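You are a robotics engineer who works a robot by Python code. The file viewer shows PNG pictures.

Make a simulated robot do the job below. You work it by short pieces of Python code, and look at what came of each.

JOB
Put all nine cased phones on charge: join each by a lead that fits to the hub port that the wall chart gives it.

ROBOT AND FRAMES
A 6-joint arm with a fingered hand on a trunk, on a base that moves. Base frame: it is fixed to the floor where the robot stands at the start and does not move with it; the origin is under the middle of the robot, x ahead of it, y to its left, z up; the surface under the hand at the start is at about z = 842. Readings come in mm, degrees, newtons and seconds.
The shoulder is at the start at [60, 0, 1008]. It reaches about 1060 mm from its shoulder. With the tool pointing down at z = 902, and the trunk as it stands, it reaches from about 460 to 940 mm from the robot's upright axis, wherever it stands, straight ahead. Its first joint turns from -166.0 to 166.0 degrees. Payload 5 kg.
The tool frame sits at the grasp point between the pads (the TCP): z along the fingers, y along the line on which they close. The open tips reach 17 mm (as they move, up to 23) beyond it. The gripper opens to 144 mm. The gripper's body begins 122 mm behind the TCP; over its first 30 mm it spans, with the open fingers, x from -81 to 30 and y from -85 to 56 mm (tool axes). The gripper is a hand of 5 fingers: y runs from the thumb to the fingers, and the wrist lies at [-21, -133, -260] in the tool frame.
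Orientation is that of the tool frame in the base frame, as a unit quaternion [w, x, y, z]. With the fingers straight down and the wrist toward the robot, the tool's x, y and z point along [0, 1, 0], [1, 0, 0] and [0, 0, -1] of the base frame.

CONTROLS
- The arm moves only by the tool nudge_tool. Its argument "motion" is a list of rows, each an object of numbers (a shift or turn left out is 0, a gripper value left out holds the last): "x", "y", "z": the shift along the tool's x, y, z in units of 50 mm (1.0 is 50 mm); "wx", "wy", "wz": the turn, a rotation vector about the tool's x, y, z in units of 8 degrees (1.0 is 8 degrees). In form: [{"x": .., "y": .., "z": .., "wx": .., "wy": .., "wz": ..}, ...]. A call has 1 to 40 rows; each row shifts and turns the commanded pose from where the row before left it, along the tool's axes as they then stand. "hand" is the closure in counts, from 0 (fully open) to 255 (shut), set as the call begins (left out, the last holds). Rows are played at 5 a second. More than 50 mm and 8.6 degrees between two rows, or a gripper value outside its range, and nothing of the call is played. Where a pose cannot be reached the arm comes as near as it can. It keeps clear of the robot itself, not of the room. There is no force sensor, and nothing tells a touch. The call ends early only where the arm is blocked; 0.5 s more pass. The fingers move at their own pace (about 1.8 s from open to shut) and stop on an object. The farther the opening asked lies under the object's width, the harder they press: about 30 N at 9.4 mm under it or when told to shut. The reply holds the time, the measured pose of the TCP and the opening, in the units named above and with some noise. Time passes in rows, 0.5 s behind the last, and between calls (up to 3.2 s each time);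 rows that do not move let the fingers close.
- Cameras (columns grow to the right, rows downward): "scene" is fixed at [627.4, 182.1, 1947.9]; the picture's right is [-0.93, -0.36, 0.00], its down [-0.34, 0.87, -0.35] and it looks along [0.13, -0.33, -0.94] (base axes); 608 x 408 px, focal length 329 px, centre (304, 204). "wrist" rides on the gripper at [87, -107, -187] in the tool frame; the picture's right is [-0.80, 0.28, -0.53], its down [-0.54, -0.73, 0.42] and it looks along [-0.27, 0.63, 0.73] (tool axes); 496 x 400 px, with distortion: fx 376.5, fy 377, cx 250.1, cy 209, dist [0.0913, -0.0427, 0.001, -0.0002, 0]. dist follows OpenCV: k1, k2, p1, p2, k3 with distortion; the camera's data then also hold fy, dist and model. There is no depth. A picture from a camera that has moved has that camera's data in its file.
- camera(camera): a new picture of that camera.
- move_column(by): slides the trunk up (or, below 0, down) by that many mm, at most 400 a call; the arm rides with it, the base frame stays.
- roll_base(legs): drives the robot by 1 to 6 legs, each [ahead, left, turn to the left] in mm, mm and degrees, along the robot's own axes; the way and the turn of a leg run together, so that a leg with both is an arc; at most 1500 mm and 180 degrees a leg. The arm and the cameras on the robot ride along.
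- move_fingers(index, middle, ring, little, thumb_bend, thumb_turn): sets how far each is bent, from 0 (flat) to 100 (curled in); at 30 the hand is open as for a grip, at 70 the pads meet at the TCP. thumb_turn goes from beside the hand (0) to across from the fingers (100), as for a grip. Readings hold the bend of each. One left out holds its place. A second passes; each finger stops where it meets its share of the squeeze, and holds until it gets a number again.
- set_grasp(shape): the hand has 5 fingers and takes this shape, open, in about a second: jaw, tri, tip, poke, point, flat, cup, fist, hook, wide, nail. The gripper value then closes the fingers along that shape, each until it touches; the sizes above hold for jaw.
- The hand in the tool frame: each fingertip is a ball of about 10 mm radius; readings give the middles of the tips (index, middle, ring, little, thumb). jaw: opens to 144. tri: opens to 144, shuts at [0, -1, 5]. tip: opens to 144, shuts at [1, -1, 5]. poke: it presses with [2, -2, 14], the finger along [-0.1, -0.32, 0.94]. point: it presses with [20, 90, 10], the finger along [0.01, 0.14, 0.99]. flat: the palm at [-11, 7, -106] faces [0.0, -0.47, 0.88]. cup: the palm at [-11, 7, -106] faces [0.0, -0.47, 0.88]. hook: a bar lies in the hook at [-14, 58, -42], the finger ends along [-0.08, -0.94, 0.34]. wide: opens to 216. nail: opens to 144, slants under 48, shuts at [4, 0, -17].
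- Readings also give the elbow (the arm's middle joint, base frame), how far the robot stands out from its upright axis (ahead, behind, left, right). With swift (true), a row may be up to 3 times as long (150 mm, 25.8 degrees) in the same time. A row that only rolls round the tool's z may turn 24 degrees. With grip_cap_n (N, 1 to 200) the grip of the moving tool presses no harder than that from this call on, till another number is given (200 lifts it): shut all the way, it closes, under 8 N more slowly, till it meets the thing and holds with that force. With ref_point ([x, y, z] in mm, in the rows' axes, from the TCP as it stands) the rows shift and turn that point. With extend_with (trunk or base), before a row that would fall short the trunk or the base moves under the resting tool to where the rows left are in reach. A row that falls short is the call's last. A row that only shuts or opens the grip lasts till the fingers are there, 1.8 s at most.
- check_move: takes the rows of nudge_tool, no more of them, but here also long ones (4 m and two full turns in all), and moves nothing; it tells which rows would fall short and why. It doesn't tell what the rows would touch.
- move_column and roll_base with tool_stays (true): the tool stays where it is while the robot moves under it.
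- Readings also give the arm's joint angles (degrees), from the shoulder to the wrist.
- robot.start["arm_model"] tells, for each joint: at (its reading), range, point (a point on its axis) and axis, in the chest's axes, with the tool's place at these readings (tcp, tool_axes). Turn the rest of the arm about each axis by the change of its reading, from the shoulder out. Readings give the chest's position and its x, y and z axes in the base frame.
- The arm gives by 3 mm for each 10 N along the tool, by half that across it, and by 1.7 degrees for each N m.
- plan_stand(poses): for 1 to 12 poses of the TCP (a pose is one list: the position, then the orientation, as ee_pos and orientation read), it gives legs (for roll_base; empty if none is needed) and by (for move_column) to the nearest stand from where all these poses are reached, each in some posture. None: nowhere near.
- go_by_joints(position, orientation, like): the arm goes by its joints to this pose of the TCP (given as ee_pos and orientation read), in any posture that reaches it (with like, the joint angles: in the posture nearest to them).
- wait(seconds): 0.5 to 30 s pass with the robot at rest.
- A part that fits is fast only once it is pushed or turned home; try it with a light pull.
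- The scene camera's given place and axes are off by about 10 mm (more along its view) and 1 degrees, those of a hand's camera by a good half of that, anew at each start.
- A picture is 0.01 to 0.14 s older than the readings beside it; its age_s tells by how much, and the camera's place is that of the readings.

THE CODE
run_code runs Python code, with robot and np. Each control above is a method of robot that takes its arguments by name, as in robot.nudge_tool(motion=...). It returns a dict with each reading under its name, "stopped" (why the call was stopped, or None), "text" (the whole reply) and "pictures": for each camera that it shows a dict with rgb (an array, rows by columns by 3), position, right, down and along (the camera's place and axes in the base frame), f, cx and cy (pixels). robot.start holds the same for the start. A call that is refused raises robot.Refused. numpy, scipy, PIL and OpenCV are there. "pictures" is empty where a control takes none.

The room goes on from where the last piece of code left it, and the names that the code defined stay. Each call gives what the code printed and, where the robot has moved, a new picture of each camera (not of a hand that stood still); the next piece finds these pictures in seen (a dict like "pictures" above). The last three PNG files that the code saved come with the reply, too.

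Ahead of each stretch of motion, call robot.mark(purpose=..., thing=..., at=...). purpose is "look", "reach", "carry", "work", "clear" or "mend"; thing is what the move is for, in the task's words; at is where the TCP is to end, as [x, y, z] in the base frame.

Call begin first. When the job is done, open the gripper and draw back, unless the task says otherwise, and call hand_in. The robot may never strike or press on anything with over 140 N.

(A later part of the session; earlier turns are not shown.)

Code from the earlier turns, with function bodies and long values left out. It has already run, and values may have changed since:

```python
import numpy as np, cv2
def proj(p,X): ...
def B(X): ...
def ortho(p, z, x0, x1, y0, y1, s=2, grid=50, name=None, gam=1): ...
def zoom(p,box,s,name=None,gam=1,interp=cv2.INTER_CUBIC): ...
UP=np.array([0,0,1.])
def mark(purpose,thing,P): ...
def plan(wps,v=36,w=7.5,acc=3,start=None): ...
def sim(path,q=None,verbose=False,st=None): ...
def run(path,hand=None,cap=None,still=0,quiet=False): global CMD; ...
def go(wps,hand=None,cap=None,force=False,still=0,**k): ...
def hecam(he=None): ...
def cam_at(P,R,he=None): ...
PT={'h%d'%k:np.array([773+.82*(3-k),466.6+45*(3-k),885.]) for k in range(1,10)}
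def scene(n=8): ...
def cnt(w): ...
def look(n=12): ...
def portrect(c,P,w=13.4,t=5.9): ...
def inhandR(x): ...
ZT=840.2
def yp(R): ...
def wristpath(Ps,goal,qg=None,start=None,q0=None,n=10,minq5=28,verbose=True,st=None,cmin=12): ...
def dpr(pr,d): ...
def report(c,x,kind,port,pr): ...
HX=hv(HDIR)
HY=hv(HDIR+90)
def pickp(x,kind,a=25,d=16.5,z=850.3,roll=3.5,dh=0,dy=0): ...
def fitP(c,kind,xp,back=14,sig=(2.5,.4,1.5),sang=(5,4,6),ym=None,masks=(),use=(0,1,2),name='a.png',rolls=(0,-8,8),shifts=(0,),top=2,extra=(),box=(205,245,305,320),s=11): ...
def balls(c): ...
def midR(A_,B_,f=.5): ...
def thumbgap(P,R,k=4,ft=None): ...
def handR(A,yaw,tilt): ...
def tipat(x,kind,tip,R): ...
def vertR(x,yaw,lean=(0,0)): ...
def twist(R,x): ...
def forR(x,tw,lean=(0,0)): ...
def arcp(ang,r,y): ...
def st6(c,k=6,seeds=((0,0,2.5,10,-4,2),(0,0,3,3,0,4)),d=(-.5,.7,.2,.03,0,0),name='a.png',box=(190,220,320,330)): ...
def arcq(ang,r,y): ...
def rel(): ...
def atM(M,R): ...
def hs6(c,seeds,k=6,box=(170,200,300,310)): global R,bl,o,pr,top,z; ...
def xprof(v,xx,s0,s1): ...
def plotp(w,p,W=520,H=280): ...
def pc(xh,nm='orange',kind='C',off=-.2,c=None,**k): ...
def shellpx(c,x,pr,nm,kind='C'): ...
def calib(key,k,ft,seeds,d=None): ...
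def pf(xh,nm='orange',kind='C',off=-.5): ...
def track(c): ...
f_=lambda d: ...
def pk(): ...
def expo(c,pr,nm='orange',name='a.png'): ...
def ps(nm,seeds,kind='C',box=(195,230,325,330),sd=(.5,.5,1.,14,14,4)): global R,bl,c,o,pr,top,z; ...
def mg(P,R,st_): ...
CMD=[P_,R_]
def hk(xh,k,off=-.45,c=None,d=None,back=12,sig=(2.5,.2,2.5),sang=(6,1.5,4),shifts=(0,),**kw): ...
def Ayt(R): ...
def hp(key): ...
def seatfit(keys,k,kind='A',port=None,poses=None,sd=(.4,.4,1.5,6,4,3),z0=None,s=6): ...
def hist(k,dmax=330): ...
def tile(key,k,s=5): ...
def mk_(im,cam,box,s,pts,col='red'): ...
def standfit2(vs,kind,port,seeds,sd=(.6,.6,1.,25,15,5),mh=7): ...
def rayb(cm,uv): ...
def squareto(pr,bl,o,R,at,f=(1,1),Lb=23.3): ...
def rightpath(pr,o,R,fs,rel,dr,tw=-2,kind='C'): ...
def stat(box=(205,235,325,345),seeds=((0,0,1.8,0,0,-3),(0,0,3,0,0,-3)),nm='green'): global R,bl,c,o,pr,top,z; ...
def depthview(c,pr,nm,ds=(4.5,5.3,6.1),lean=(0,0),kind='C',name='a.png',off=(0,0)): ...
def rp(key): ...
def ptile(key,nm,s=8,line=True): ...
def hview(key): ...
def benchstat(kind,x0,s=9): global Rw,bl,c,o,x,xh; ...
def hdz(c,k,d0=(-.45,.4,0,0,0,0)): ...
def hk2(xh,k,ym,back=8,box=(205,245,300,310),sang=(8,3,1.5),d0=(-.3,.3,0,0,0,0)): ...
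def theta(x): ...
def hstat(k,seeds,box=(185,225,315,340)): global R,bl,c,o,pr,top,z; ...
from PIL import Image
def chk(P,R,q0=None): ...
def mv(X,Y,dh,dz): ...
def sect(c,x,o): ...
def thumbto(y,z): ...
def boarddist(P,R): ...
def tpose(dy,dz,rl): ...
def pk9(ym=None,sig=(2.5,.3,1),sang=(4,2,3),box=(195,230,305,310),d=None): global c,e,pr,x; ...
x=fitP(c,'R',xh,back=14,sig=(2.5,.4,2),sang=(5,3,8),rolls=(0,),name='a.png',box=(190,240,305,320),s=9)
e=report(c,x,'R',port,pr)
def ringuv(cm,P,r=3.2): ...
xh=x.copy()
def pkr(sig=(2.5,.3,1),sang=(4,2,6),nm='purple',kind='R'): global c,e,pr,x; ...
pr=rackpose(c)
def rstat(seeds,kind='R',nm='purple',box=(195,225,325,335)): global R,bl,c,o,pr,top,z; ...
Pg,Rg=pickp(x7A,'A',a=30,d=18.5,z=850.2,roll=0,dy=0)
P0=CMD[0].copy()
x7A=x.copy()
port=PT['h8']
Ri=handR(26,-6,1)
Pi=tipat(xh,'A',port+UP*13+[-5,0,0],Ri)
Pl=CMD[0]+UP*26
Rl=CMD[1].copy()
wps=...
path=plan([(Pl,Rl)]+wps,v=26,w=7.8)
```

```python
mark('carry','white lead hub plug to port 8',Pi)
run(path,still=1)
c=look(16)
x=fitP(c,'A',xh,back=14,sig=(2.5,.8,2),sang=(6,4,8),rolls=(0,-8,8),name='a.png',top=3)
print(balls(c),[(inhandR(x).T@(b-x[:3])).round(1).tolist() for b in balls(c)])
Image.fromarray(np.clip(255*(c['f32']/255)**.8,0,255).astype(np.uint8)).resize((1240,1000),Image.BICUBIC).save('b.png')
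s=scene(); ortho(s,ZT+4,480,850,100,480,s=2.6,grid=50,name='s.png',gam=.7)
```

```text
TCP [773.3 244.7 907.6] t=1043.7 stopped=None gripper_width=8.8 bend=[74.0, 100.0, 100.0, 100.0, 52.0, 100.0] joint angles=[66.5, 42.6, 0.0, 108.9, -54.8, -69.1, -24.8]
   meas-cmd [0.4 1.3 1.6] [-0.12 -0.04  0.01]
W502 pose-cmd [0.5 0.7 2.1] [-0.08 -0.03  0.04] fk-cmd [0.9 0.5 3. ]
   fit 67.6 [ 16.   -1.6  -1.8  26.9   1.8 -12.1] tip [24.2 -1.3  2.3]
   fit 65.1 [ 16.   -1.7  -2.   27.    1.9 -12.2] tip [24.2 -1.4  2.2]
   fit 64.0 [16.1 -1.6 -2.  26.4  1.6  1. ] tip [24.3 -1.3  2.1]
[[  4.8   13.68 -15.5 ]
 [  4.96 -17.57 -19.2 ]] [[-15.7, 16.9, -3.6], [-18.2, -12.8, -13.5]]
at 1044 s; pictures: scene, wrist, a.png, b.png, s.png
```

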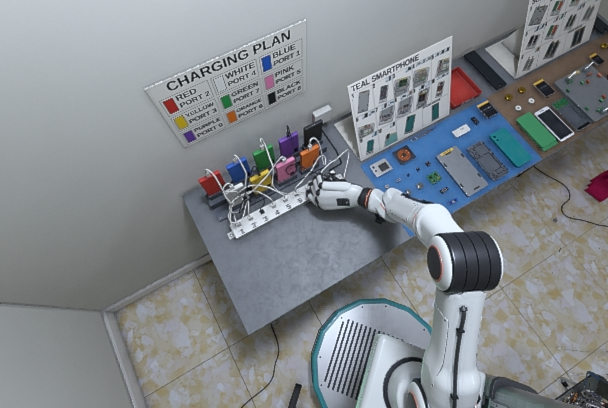

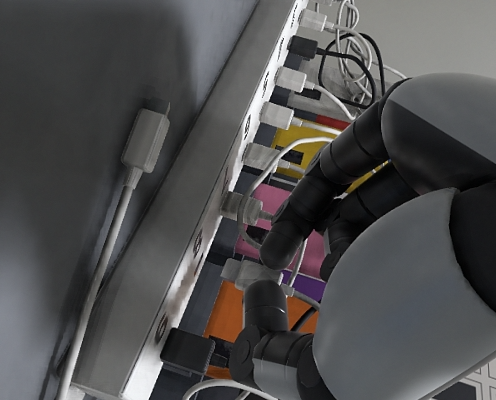

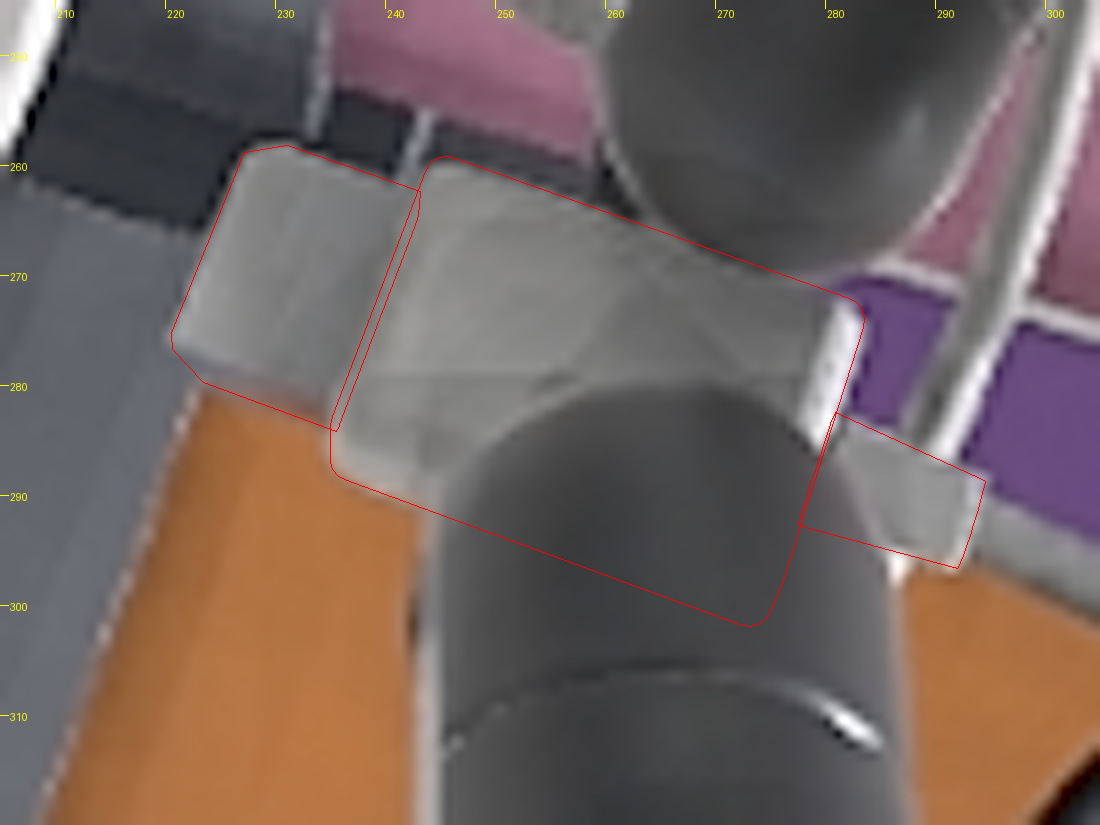

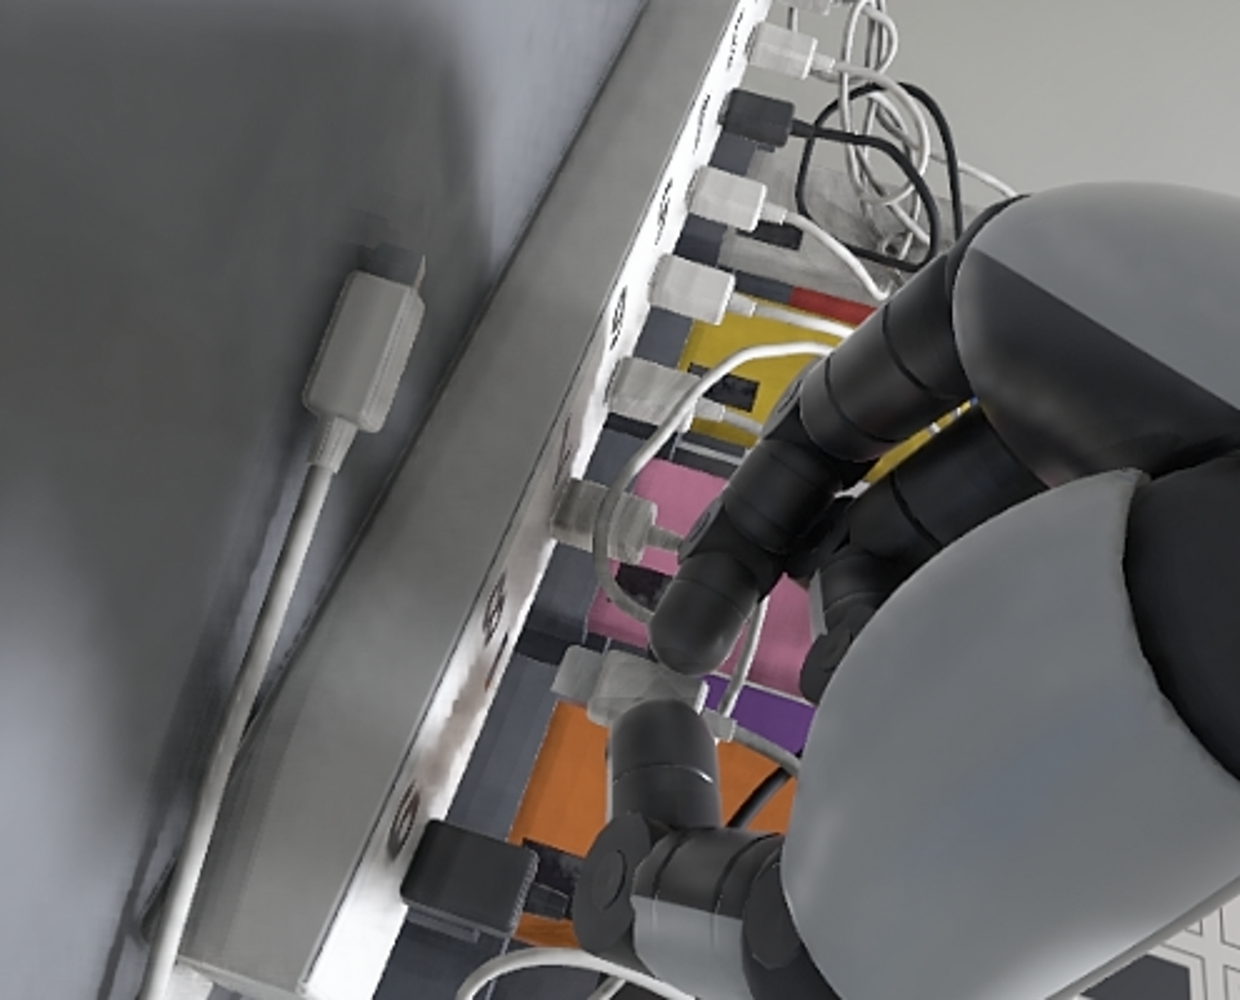

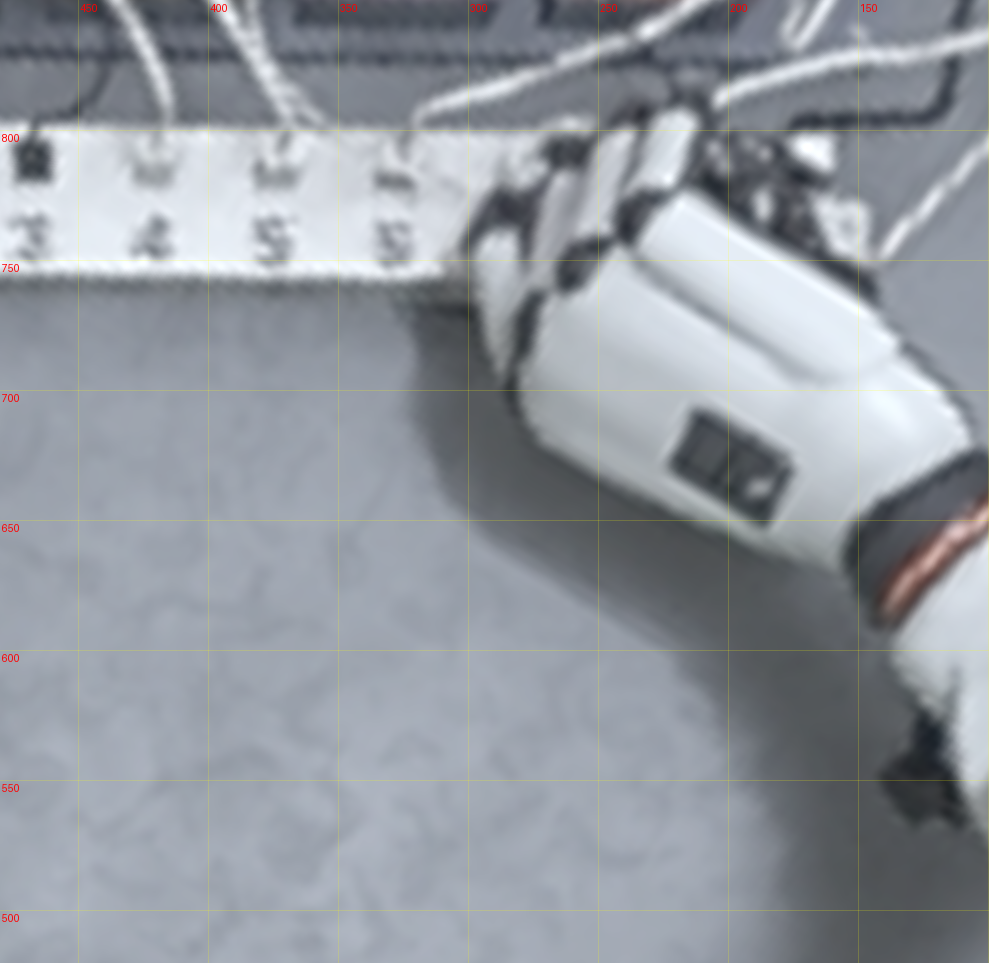

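```python
xh=x.copy(); t=hecam(); w_,p_=xprof(c,xh,2,6.5); plotp(w_,p_).save('p.png'); print(theta(xh))
mark('work','white lead hub plug into port 8',port+UP*20)
Ri,at=vertR(xh,-8.5); print(at,twist(Ri,xh)); Pi=tipat(xh,'A',port+UP*2.5,Ri)-[.6,.8,1.8]
go([((CMD[0]+Pi)/2+[1,0,1],midR(CMD[1],Ri,.7)),(Pi,Ri)],v=5,still=1)
def pk8(sig=(2,.25,.8),sang=(4,2,3),box=(200,238,300,312),k=8):
    global c,x,pr,e
    c=look(16); d=hdz(c,k,(0,0,0,0,0,0)); pr=dpr(c['pr'],d); cm=cam_at(*pr)
    m=[proj(cm,B(np.array([port+HX*a*5+HY*b*9+UP*z for a in(-1,1) for b in(-1,1) for z in(-12,.4)])))]
    x=fitP(c,'A',xh,back=12,sig=sig,sang=sang,rolls=(0,),masks=m,name='a.png',extra=[portrect(cm,port)],box=box,s=10)
    print('dz',d[2].round(2)); e=report(c,x,'A',port,pr); print([(inhandR(x).T@(b-x[:3])).round(1).tolist() for b in balls(c)])
    zoom(c,(205,245,255,295),18,gam=.7).save('w.png')
pk8()
```

```text
17.0
[26.88 -1.77] 3.615143255659957
  sim: rows 5 err 0.0 jump 2 margin 38 q5 64..68 clear 22 ('knuckle', 'hub') q [ 65.  43.   0. 109. -52. -64. -29.]
TCP [776.3 244.6 897.2] t=1045.2 stopped=None gripper_width=8.7 bend=[74.0, 100.0, 100.0, 100.0, 52.0, 100.0] joint angles=[64.9, 42.4, 0.0, 109.8, -52.8, -64.3, -28.5]
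   meas-cmd [-1.2  1.4  3.4] [0.29 0.13 0.15]
W503 pose-cmd [-1.3  0.1  3.2] [0.24 0.14 0.13] fk-cmd [-0.9 -0.7  3.5]
   fit 65.8 [ 15.3  -2.1  -1.1  29.4   0.5 -14. ] tip [23.3 -2.   3.4]
dz -0.21
tip-port [-0.67 -1.52  3.99] lean [ 2.2 -1.4] twist 5.7 pose-cmd [-1.3  0.1  3. ]
[[-15.8, 17.1, -3.5], [-18.6, -12.3, -13.7]]
at 1045 s; pictures: scene, wrist, p.png, a.png, w.png
```

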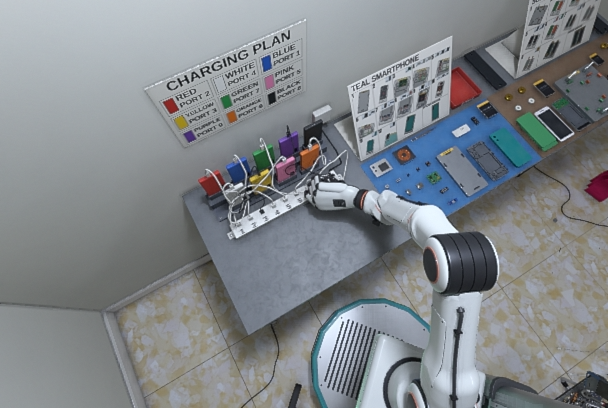

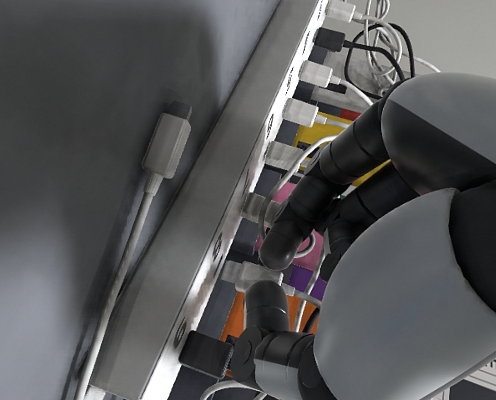

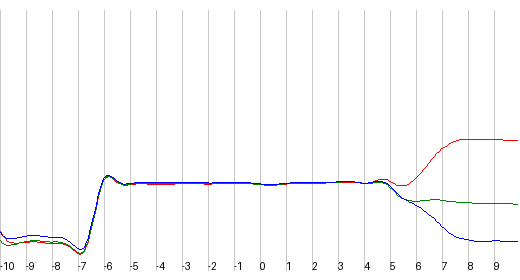

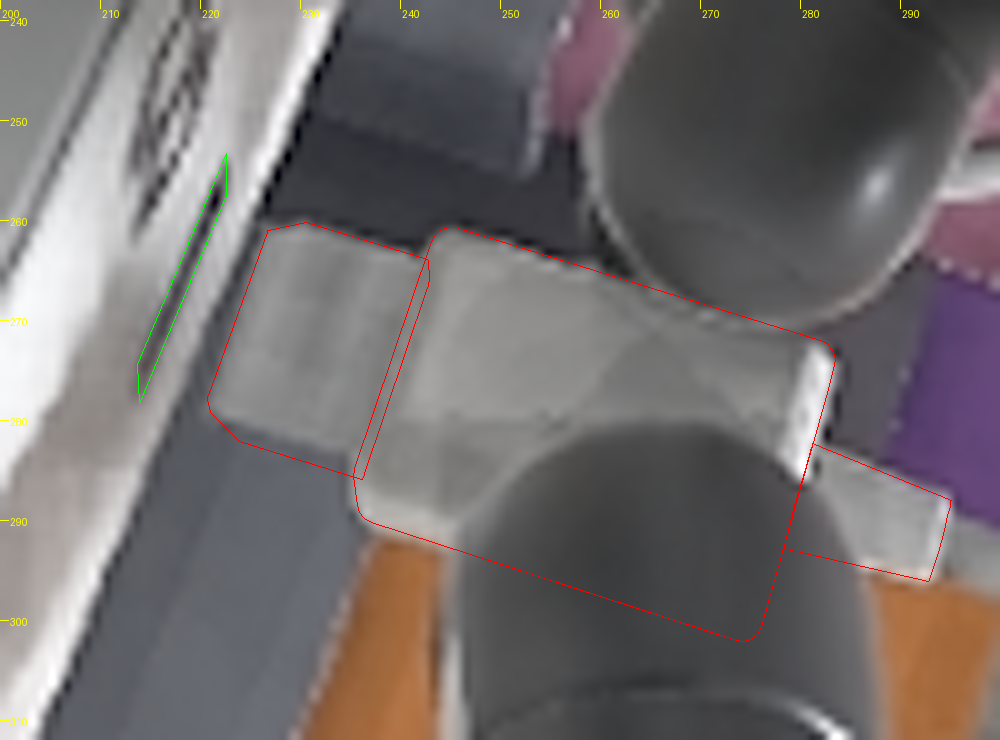

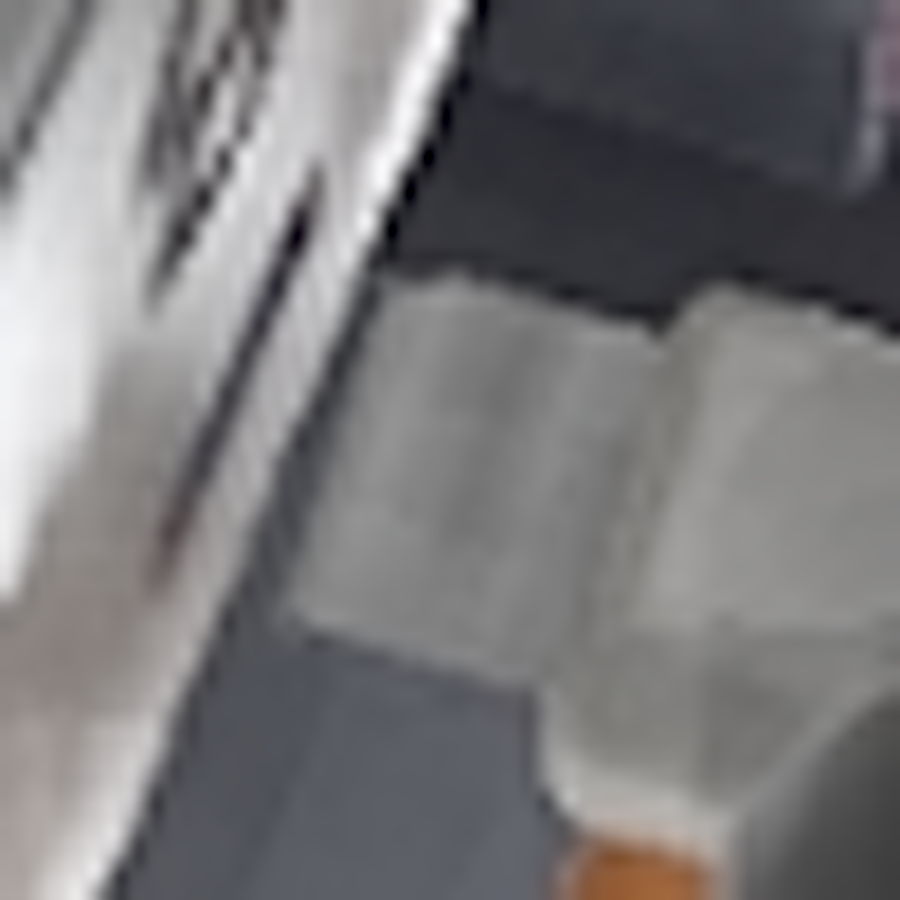

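```python
xh=x.copy(); xh[5]=-12.5; tipP=CMD[0]+CMD[1]@(xh[:3]+inhandR(xh)[:,0]*9.2)
Ri=handR(27.8,-10,-1.2); P0=tipat(xh,'A',tipP,Ri)
run([(P0+[.2,1.1,-1.3],Ri),(P0+[.4,1.6,-2.8],Ri)],still=1,quiet=True)
pk8()
```

```text
TCP [776.  244.3 895.5] t=1046.0 gripper_width=8.4
   meas-cmd [-2.3  0.   4.6] [0.35 0.15 0.39]
W504 pose-cmd [-1.8 -0.9  4.3] [0.33 0.16 0.41] fk-cmd [-1.   1.1  4.8]
   fit 67.2 [ 15.2  -2.5  -0.9  28.3  -0.1 -13.1] tip [23.3 -2.5  3.4]
dz 0.15
tip-port [-0.87 -1.36  2.66] lean [ 0.1 -1. ] twist 3.5 pose-cmd [-1.8 -0.9  4.4]
[[-16.0, 16.9, -4.2], [-18.2, -11.9, -11.5]]
at 1046 s; pictures: scene, wrist, a.png, w.png
```

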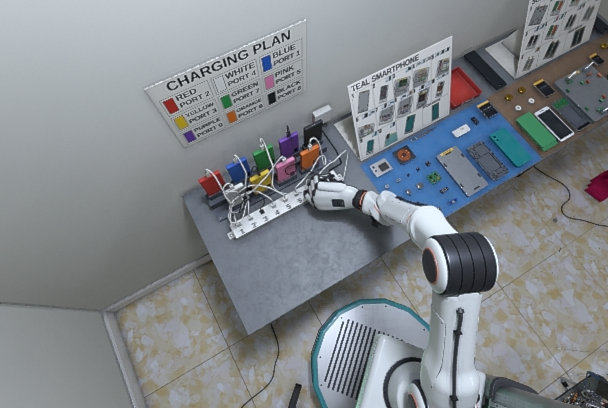

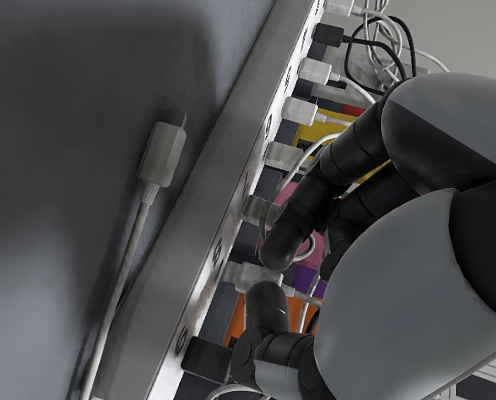

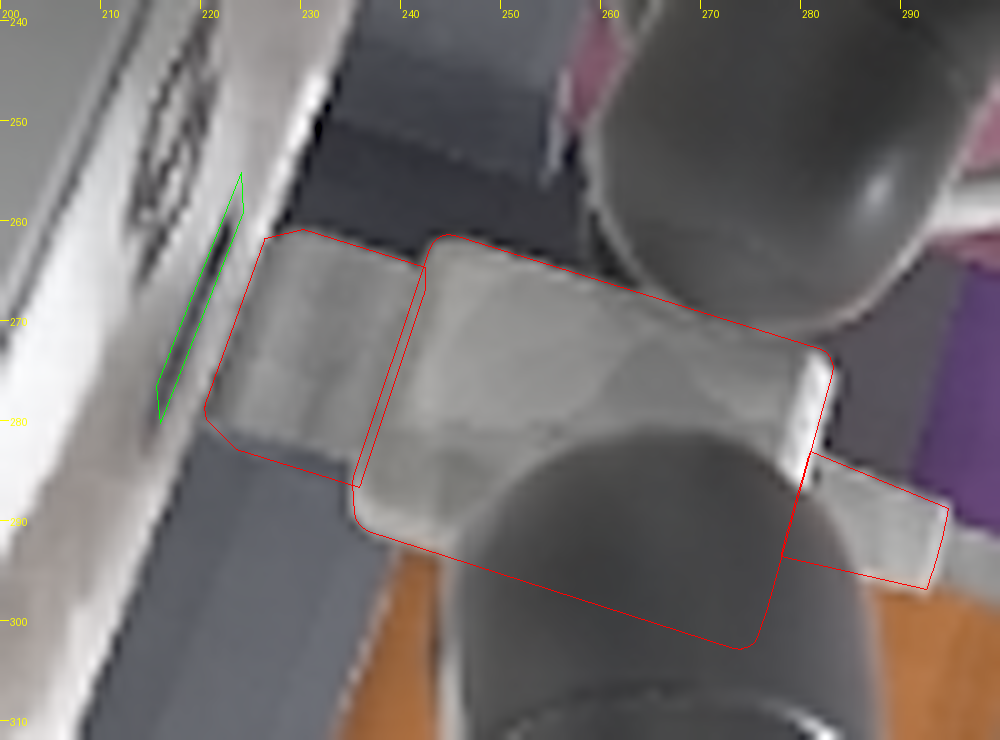

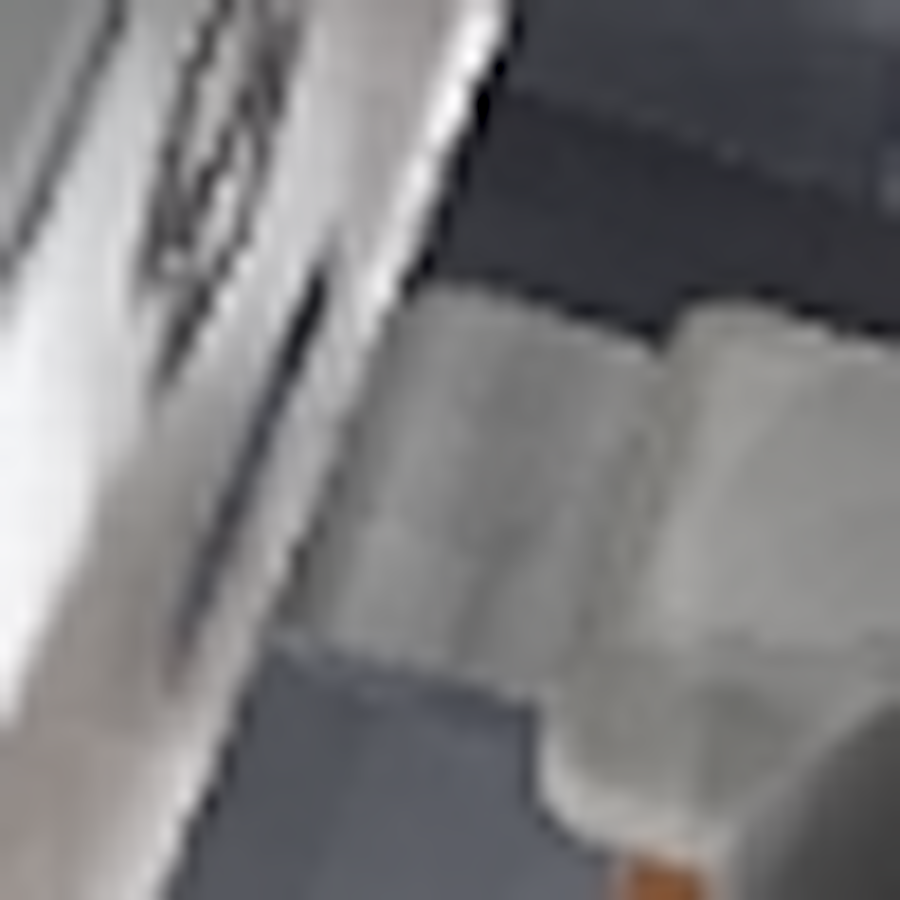

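```python
xh=x.copy(); P0=CMD[0].copy()
run([(P0+d_,Ri) for d_ in ([.2,0,-1.5],[.3,0,-3],[.3,0,-4.5])],still=1)
pk8()
print(thumbgap(pr[0],pr[1],7),thumbgap(pr[0],pr[1],9))
```

```text
TCP [777.4 245.9 891.3] t=1046.9 stopped=None gripper_width=8.5 bend=[74.0, 100.0, 100.0, 100.0, 52.0, 100.0] joint angles=[64.3, 42.8, 0.0, 109.9, -51.7, -63.6, -28.3]
   meas-cmd [-1.2  1.6  4.9] [0.26 0.03 0.6 ]
W505 pose-cmd [-1.9  0.8  4.6] [0.19 0.07 0.54] fk-cmd [-1.3  1.2  5. ]
   fit 36.9 [ 14.6  -2.1  -1.4  25.7   1.8 -13.1] tip [22.9 -1.8  2.5]
dz -0.7
tip-port [-1.06  1.02 -1.63] lean [-2.1  1.2] twist 3.6 pose-cmd [-1.9  0.8  3.9]
[[-14.6, 17.4, -3.8], [-18.4, -12.1, -13.2]]
[(38.9, 44.2), (2.3, 6.3), (1.7, 4.9)] [(8.9, 10.7), (45.0, 50.3), (63.2, 68.7)]
at 1048 s; pictures: scene, wrist, a.png, w.png
```

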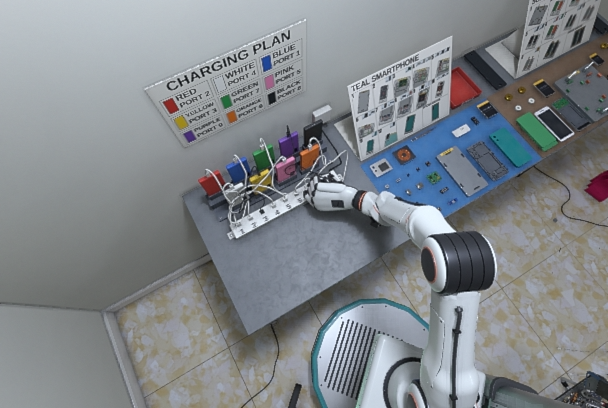

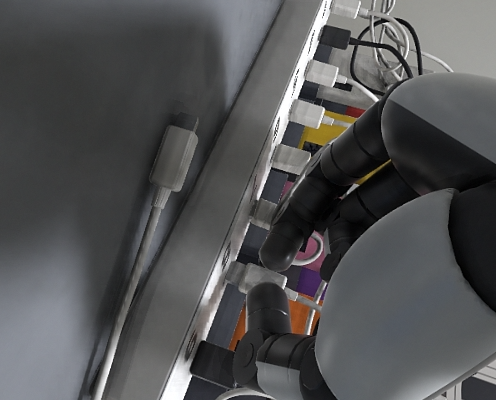

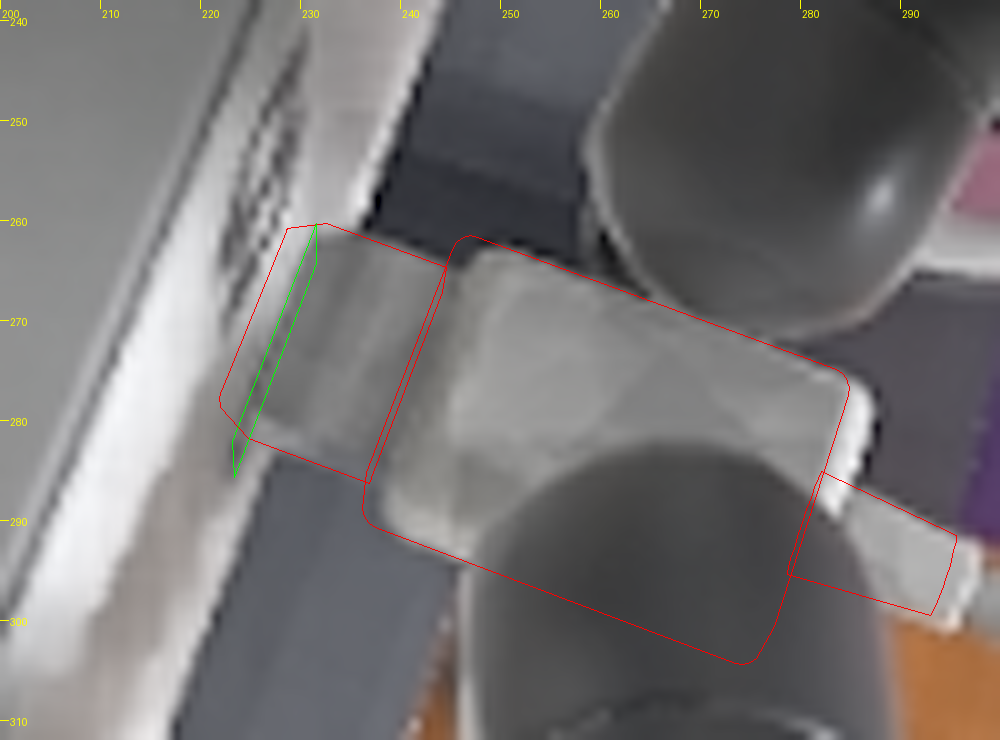

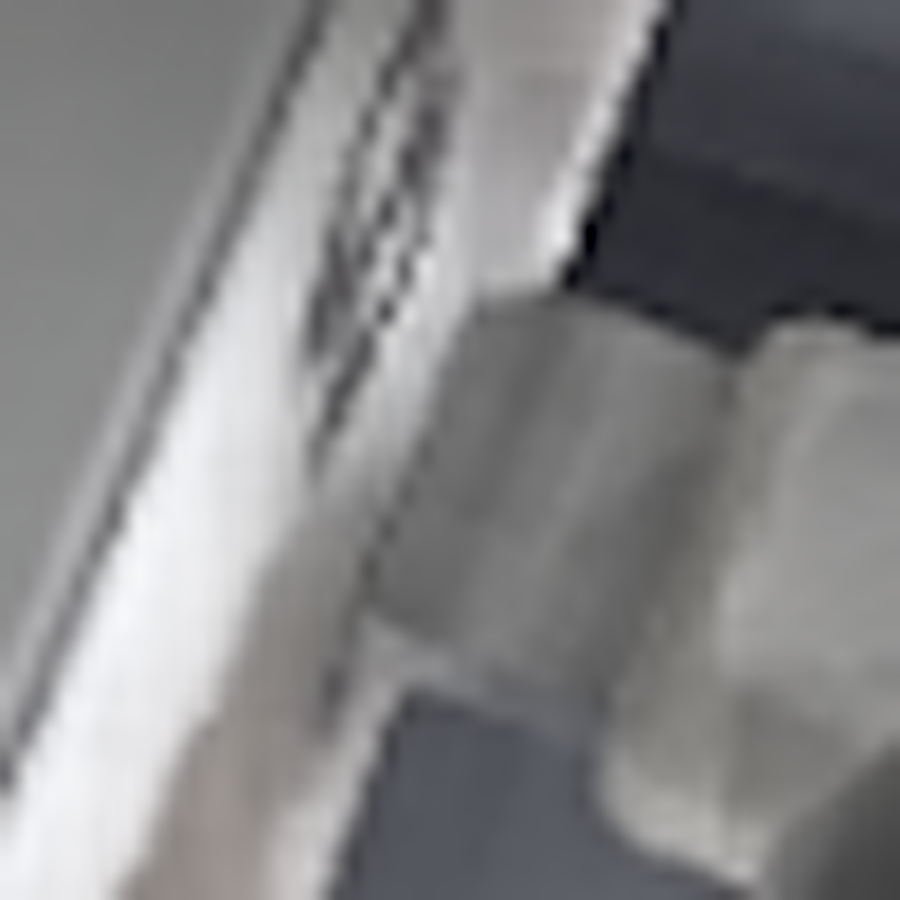

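```python
xh=np.array([13.7,-2.2,-1.8,24,2,-13.]); pk8(sig=(2.5,.3,.8),sang=(5,2.5,3))
xh=x.copy(); P0=CMD[0].copy()
run([(P0+d_,Ri) for d_ in ([0,-.3,2],[.2,-1.3,2.6],[.3,-1.6,2.2])],still=1,quiet=True)
pk8()
```

```text
W506 pose-cmd [-1.9  0.6  4.5] [0.19 0.07 0.53] fk-cmd [-1.3  1.2  5. ]
   fit 57.2 [ 13.2  -2.   -2.   26.5   3.1 -12.9] tip [21.5 -1.5  2.1]
dz -0.69
tip-port [-0.76  1.14 -0.2 ] lean [-1.   2.3] twist 3.4 pose-cmd [-1.9  0.6  3.8]
[[-12.9, 17.5, -3.8], [-17.4, -11.9, -13.0]]
TCP [777.4 242.7 890.4] t=1049.2 gripper_width=7.3
   meas-cmd [-1.5  0.   1.8] [0.07 0.25 0.39]
W507 pose-cmd [-1.2 -0.2  1.7] [0.05 0.29 0.29] fk-cmd [-0.9  0.   2.7]
   fit 58.1 [ 13.6  -2.   -1.4  23.8   3.7 -13.6] tip [22.  -1.4  2.3]
dz 0.26
tip-port [ 0.08 -1.25 -0.37] lean [-3.7  3.3] twist 3.6 pose-cmd [-1.2 -0.2  2. ]
[[-13.8, 17.1, -5.0], [-17.0, -11.4, -13.5]]
at 1051 s; pictures: scene, wrist, a.png, w.png
```

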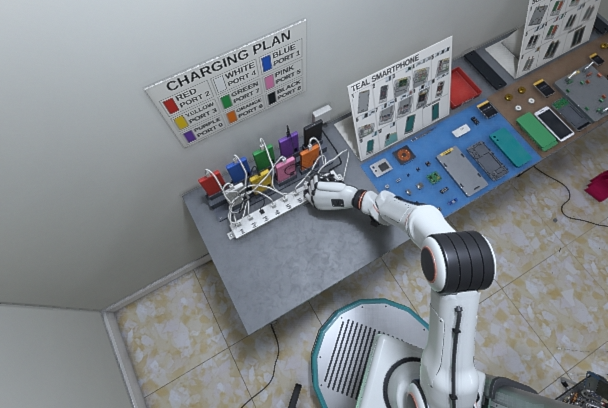

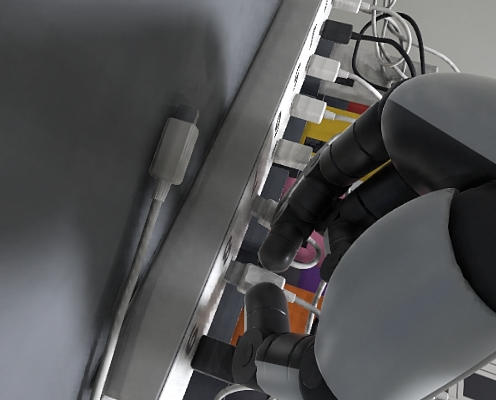

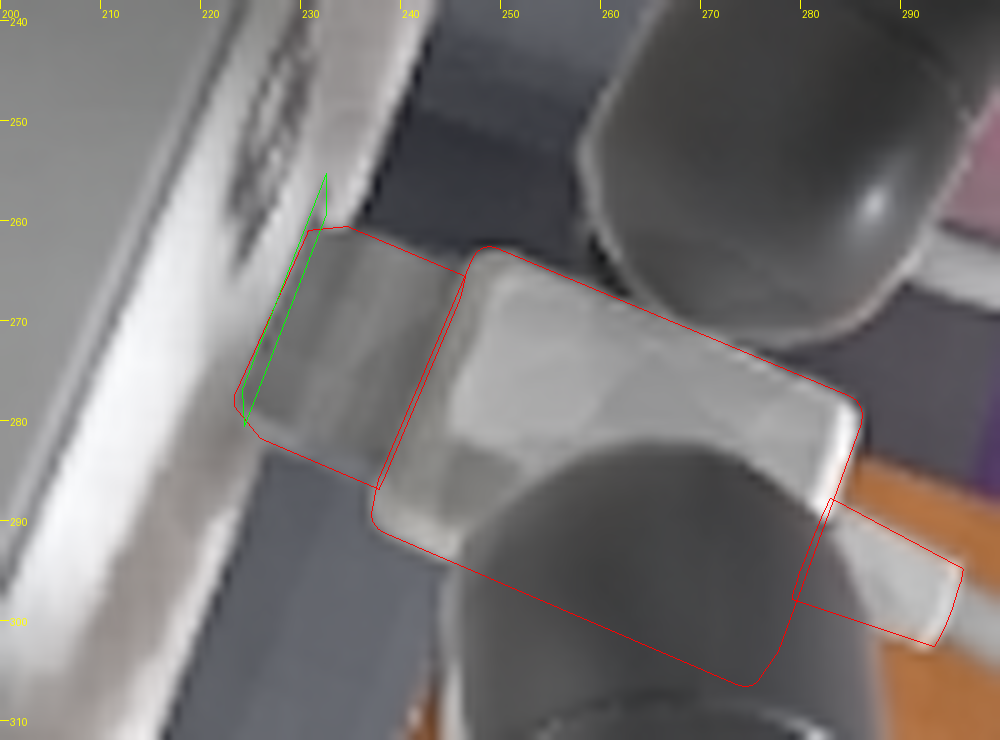

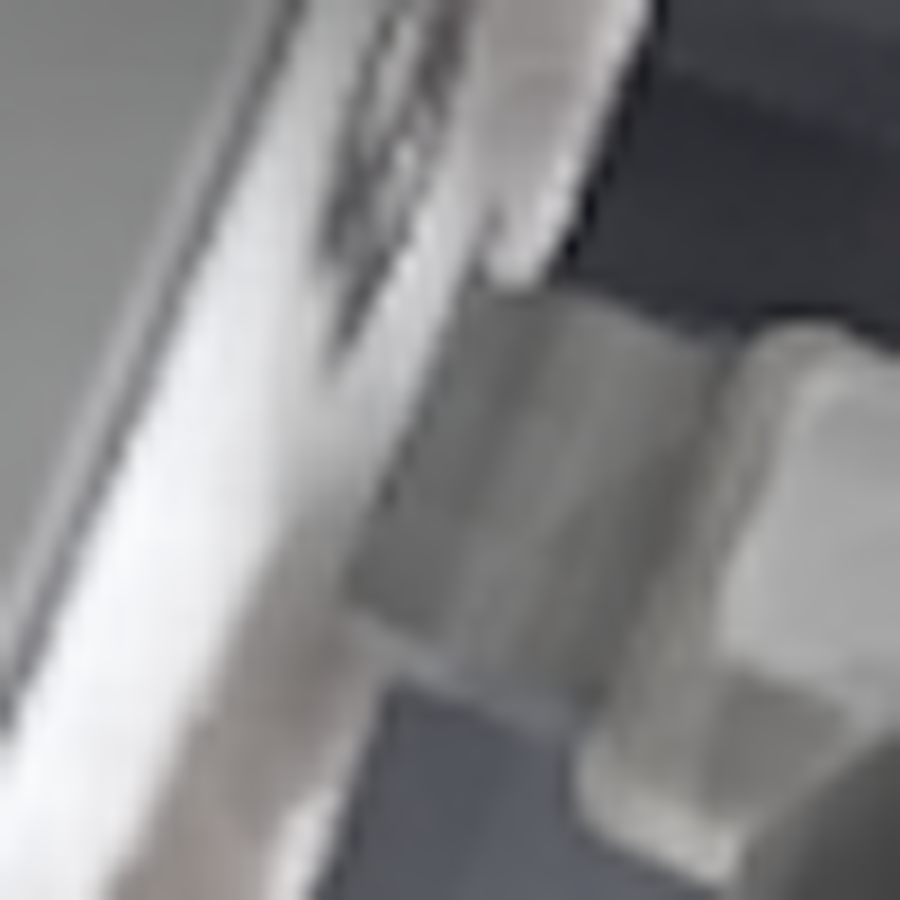

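```python
xh=x.copy(); P0=CMD[0].copy()
run([(P0+d_,Ri) for d_ in ([-.1,.6,-.2],[-.2,1.1,-.7],[-.3,1.2,-1.6],[-.3,1.0,-2.4])],still=1,quiet=True)
pk8()
```

```text
TCP [778.3 243.8 888.4] t=1052.7 gripper_width=5.7
   meas-cmd [-0.2  0.   2.2] [0.02 0.27 0.18]
W508 pose-cmd [-0.9 -0.2  2. ] [0.02 0.22 0.17] fk-cmd [ 0.4 -0.3  3.7]
   fit 57.5 [ 13.4  -2.6  -1.2  24.6   0.7 -13.7] tip [21.7 -2.5  2.6]
dz 0.59
tip-port [ 0.31 -1.4  -2.02] lean [-3.5  0.1] twist 3.8 pose-cmd [-0.9 -0.2  2.6]
[[-13.0, 16.9, -5.8], [-16.7, -11.4, -13.3]]
at 1053 s; pictures: scene, wrist, a.png, w.png
```

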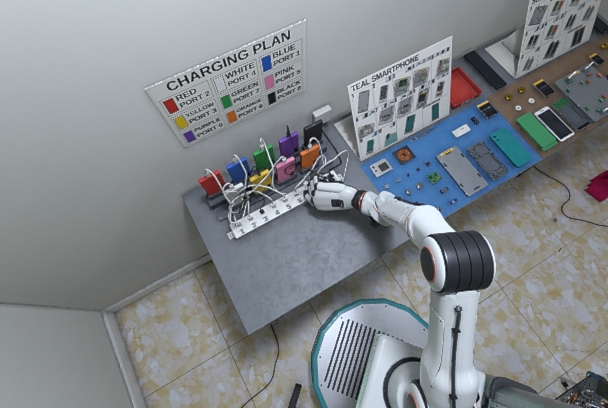

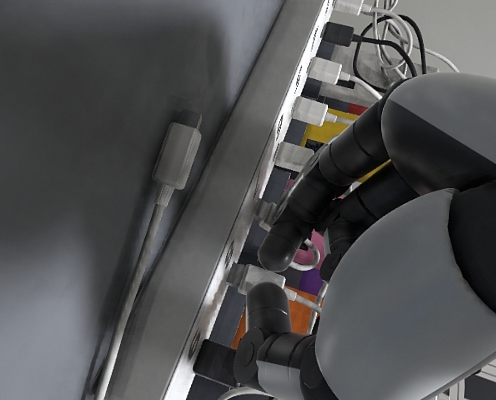

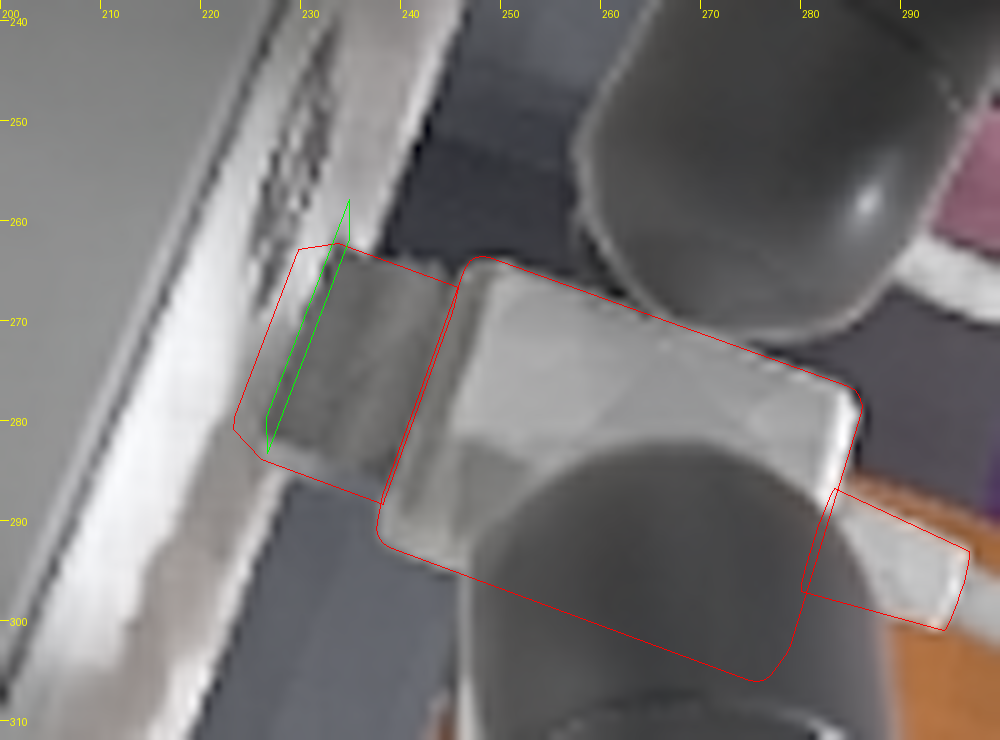

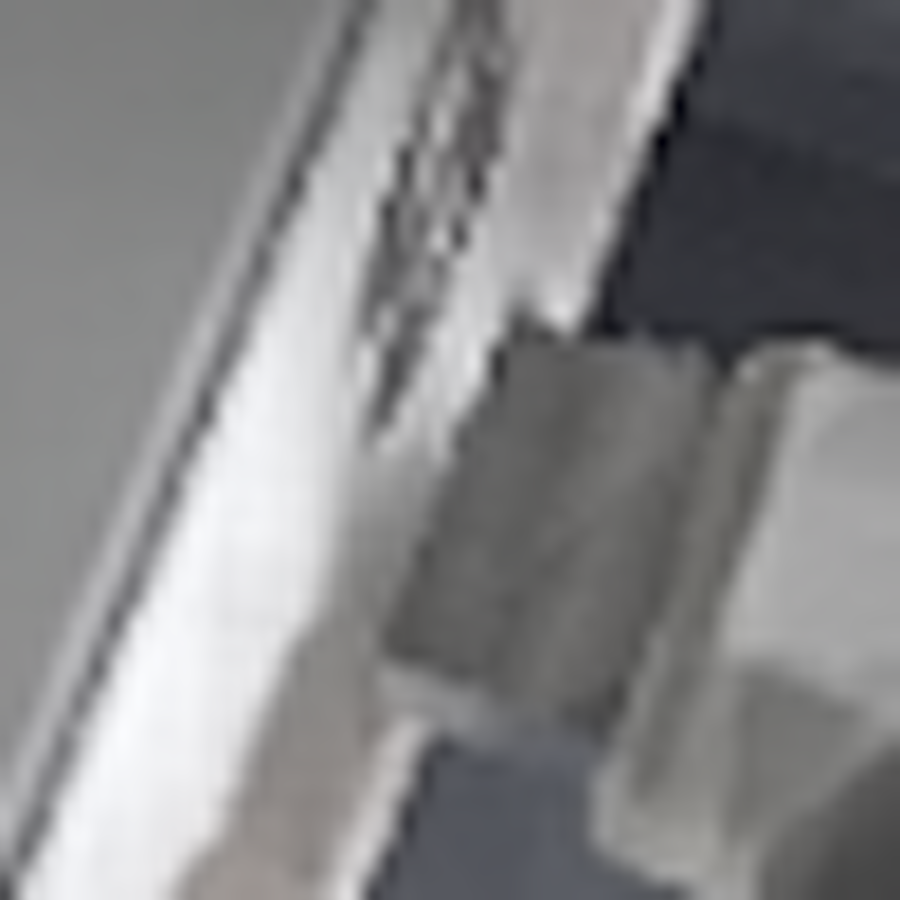

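```python
xh=x.copy(); P0=CMD[0].copy()
run([(P0+d_,Ri) for d_ in ([-.4,0,-1],[-.8,.2,-2],[-1,0,-3])],still=1,quiet=True)
pk8(sig=(3,.4,1.2),sang=(5,3,3))
s=scene(); ortho(s,ZT+70,680,920,30,330,s=3.2,grid=50,name='s.png',gam=.7)
```

```text
TCP [776.6 245.2 887.3] t=1053.6 gripper_width=5.7
   meas-cmd [-1.   1.5  4.1] [-0.26  0.1   0.28]
W509 pose-cmd [-0.9  1.   3.9] [-0.18  0.07  0.31] fk-cmd [1.3 1.1 6.1]
   fit 58.0 [ 12.8  -3.3  -1.6  22.9  -2.2 -13.5] tip [21.3 -3.6  1.9]
dz 0.5
tip-port [-1.15 -1.3  -2.49] lean [-5.5 -2.6] twist 3.9 pose-cmd [-0.9  1.   4.4]
[[-13.1, 17.0, -6.0], [-16.0, -11.1, -12.3]]
at 1054 s; pictures: scene, wrist, a.png, w.png, s.png
```

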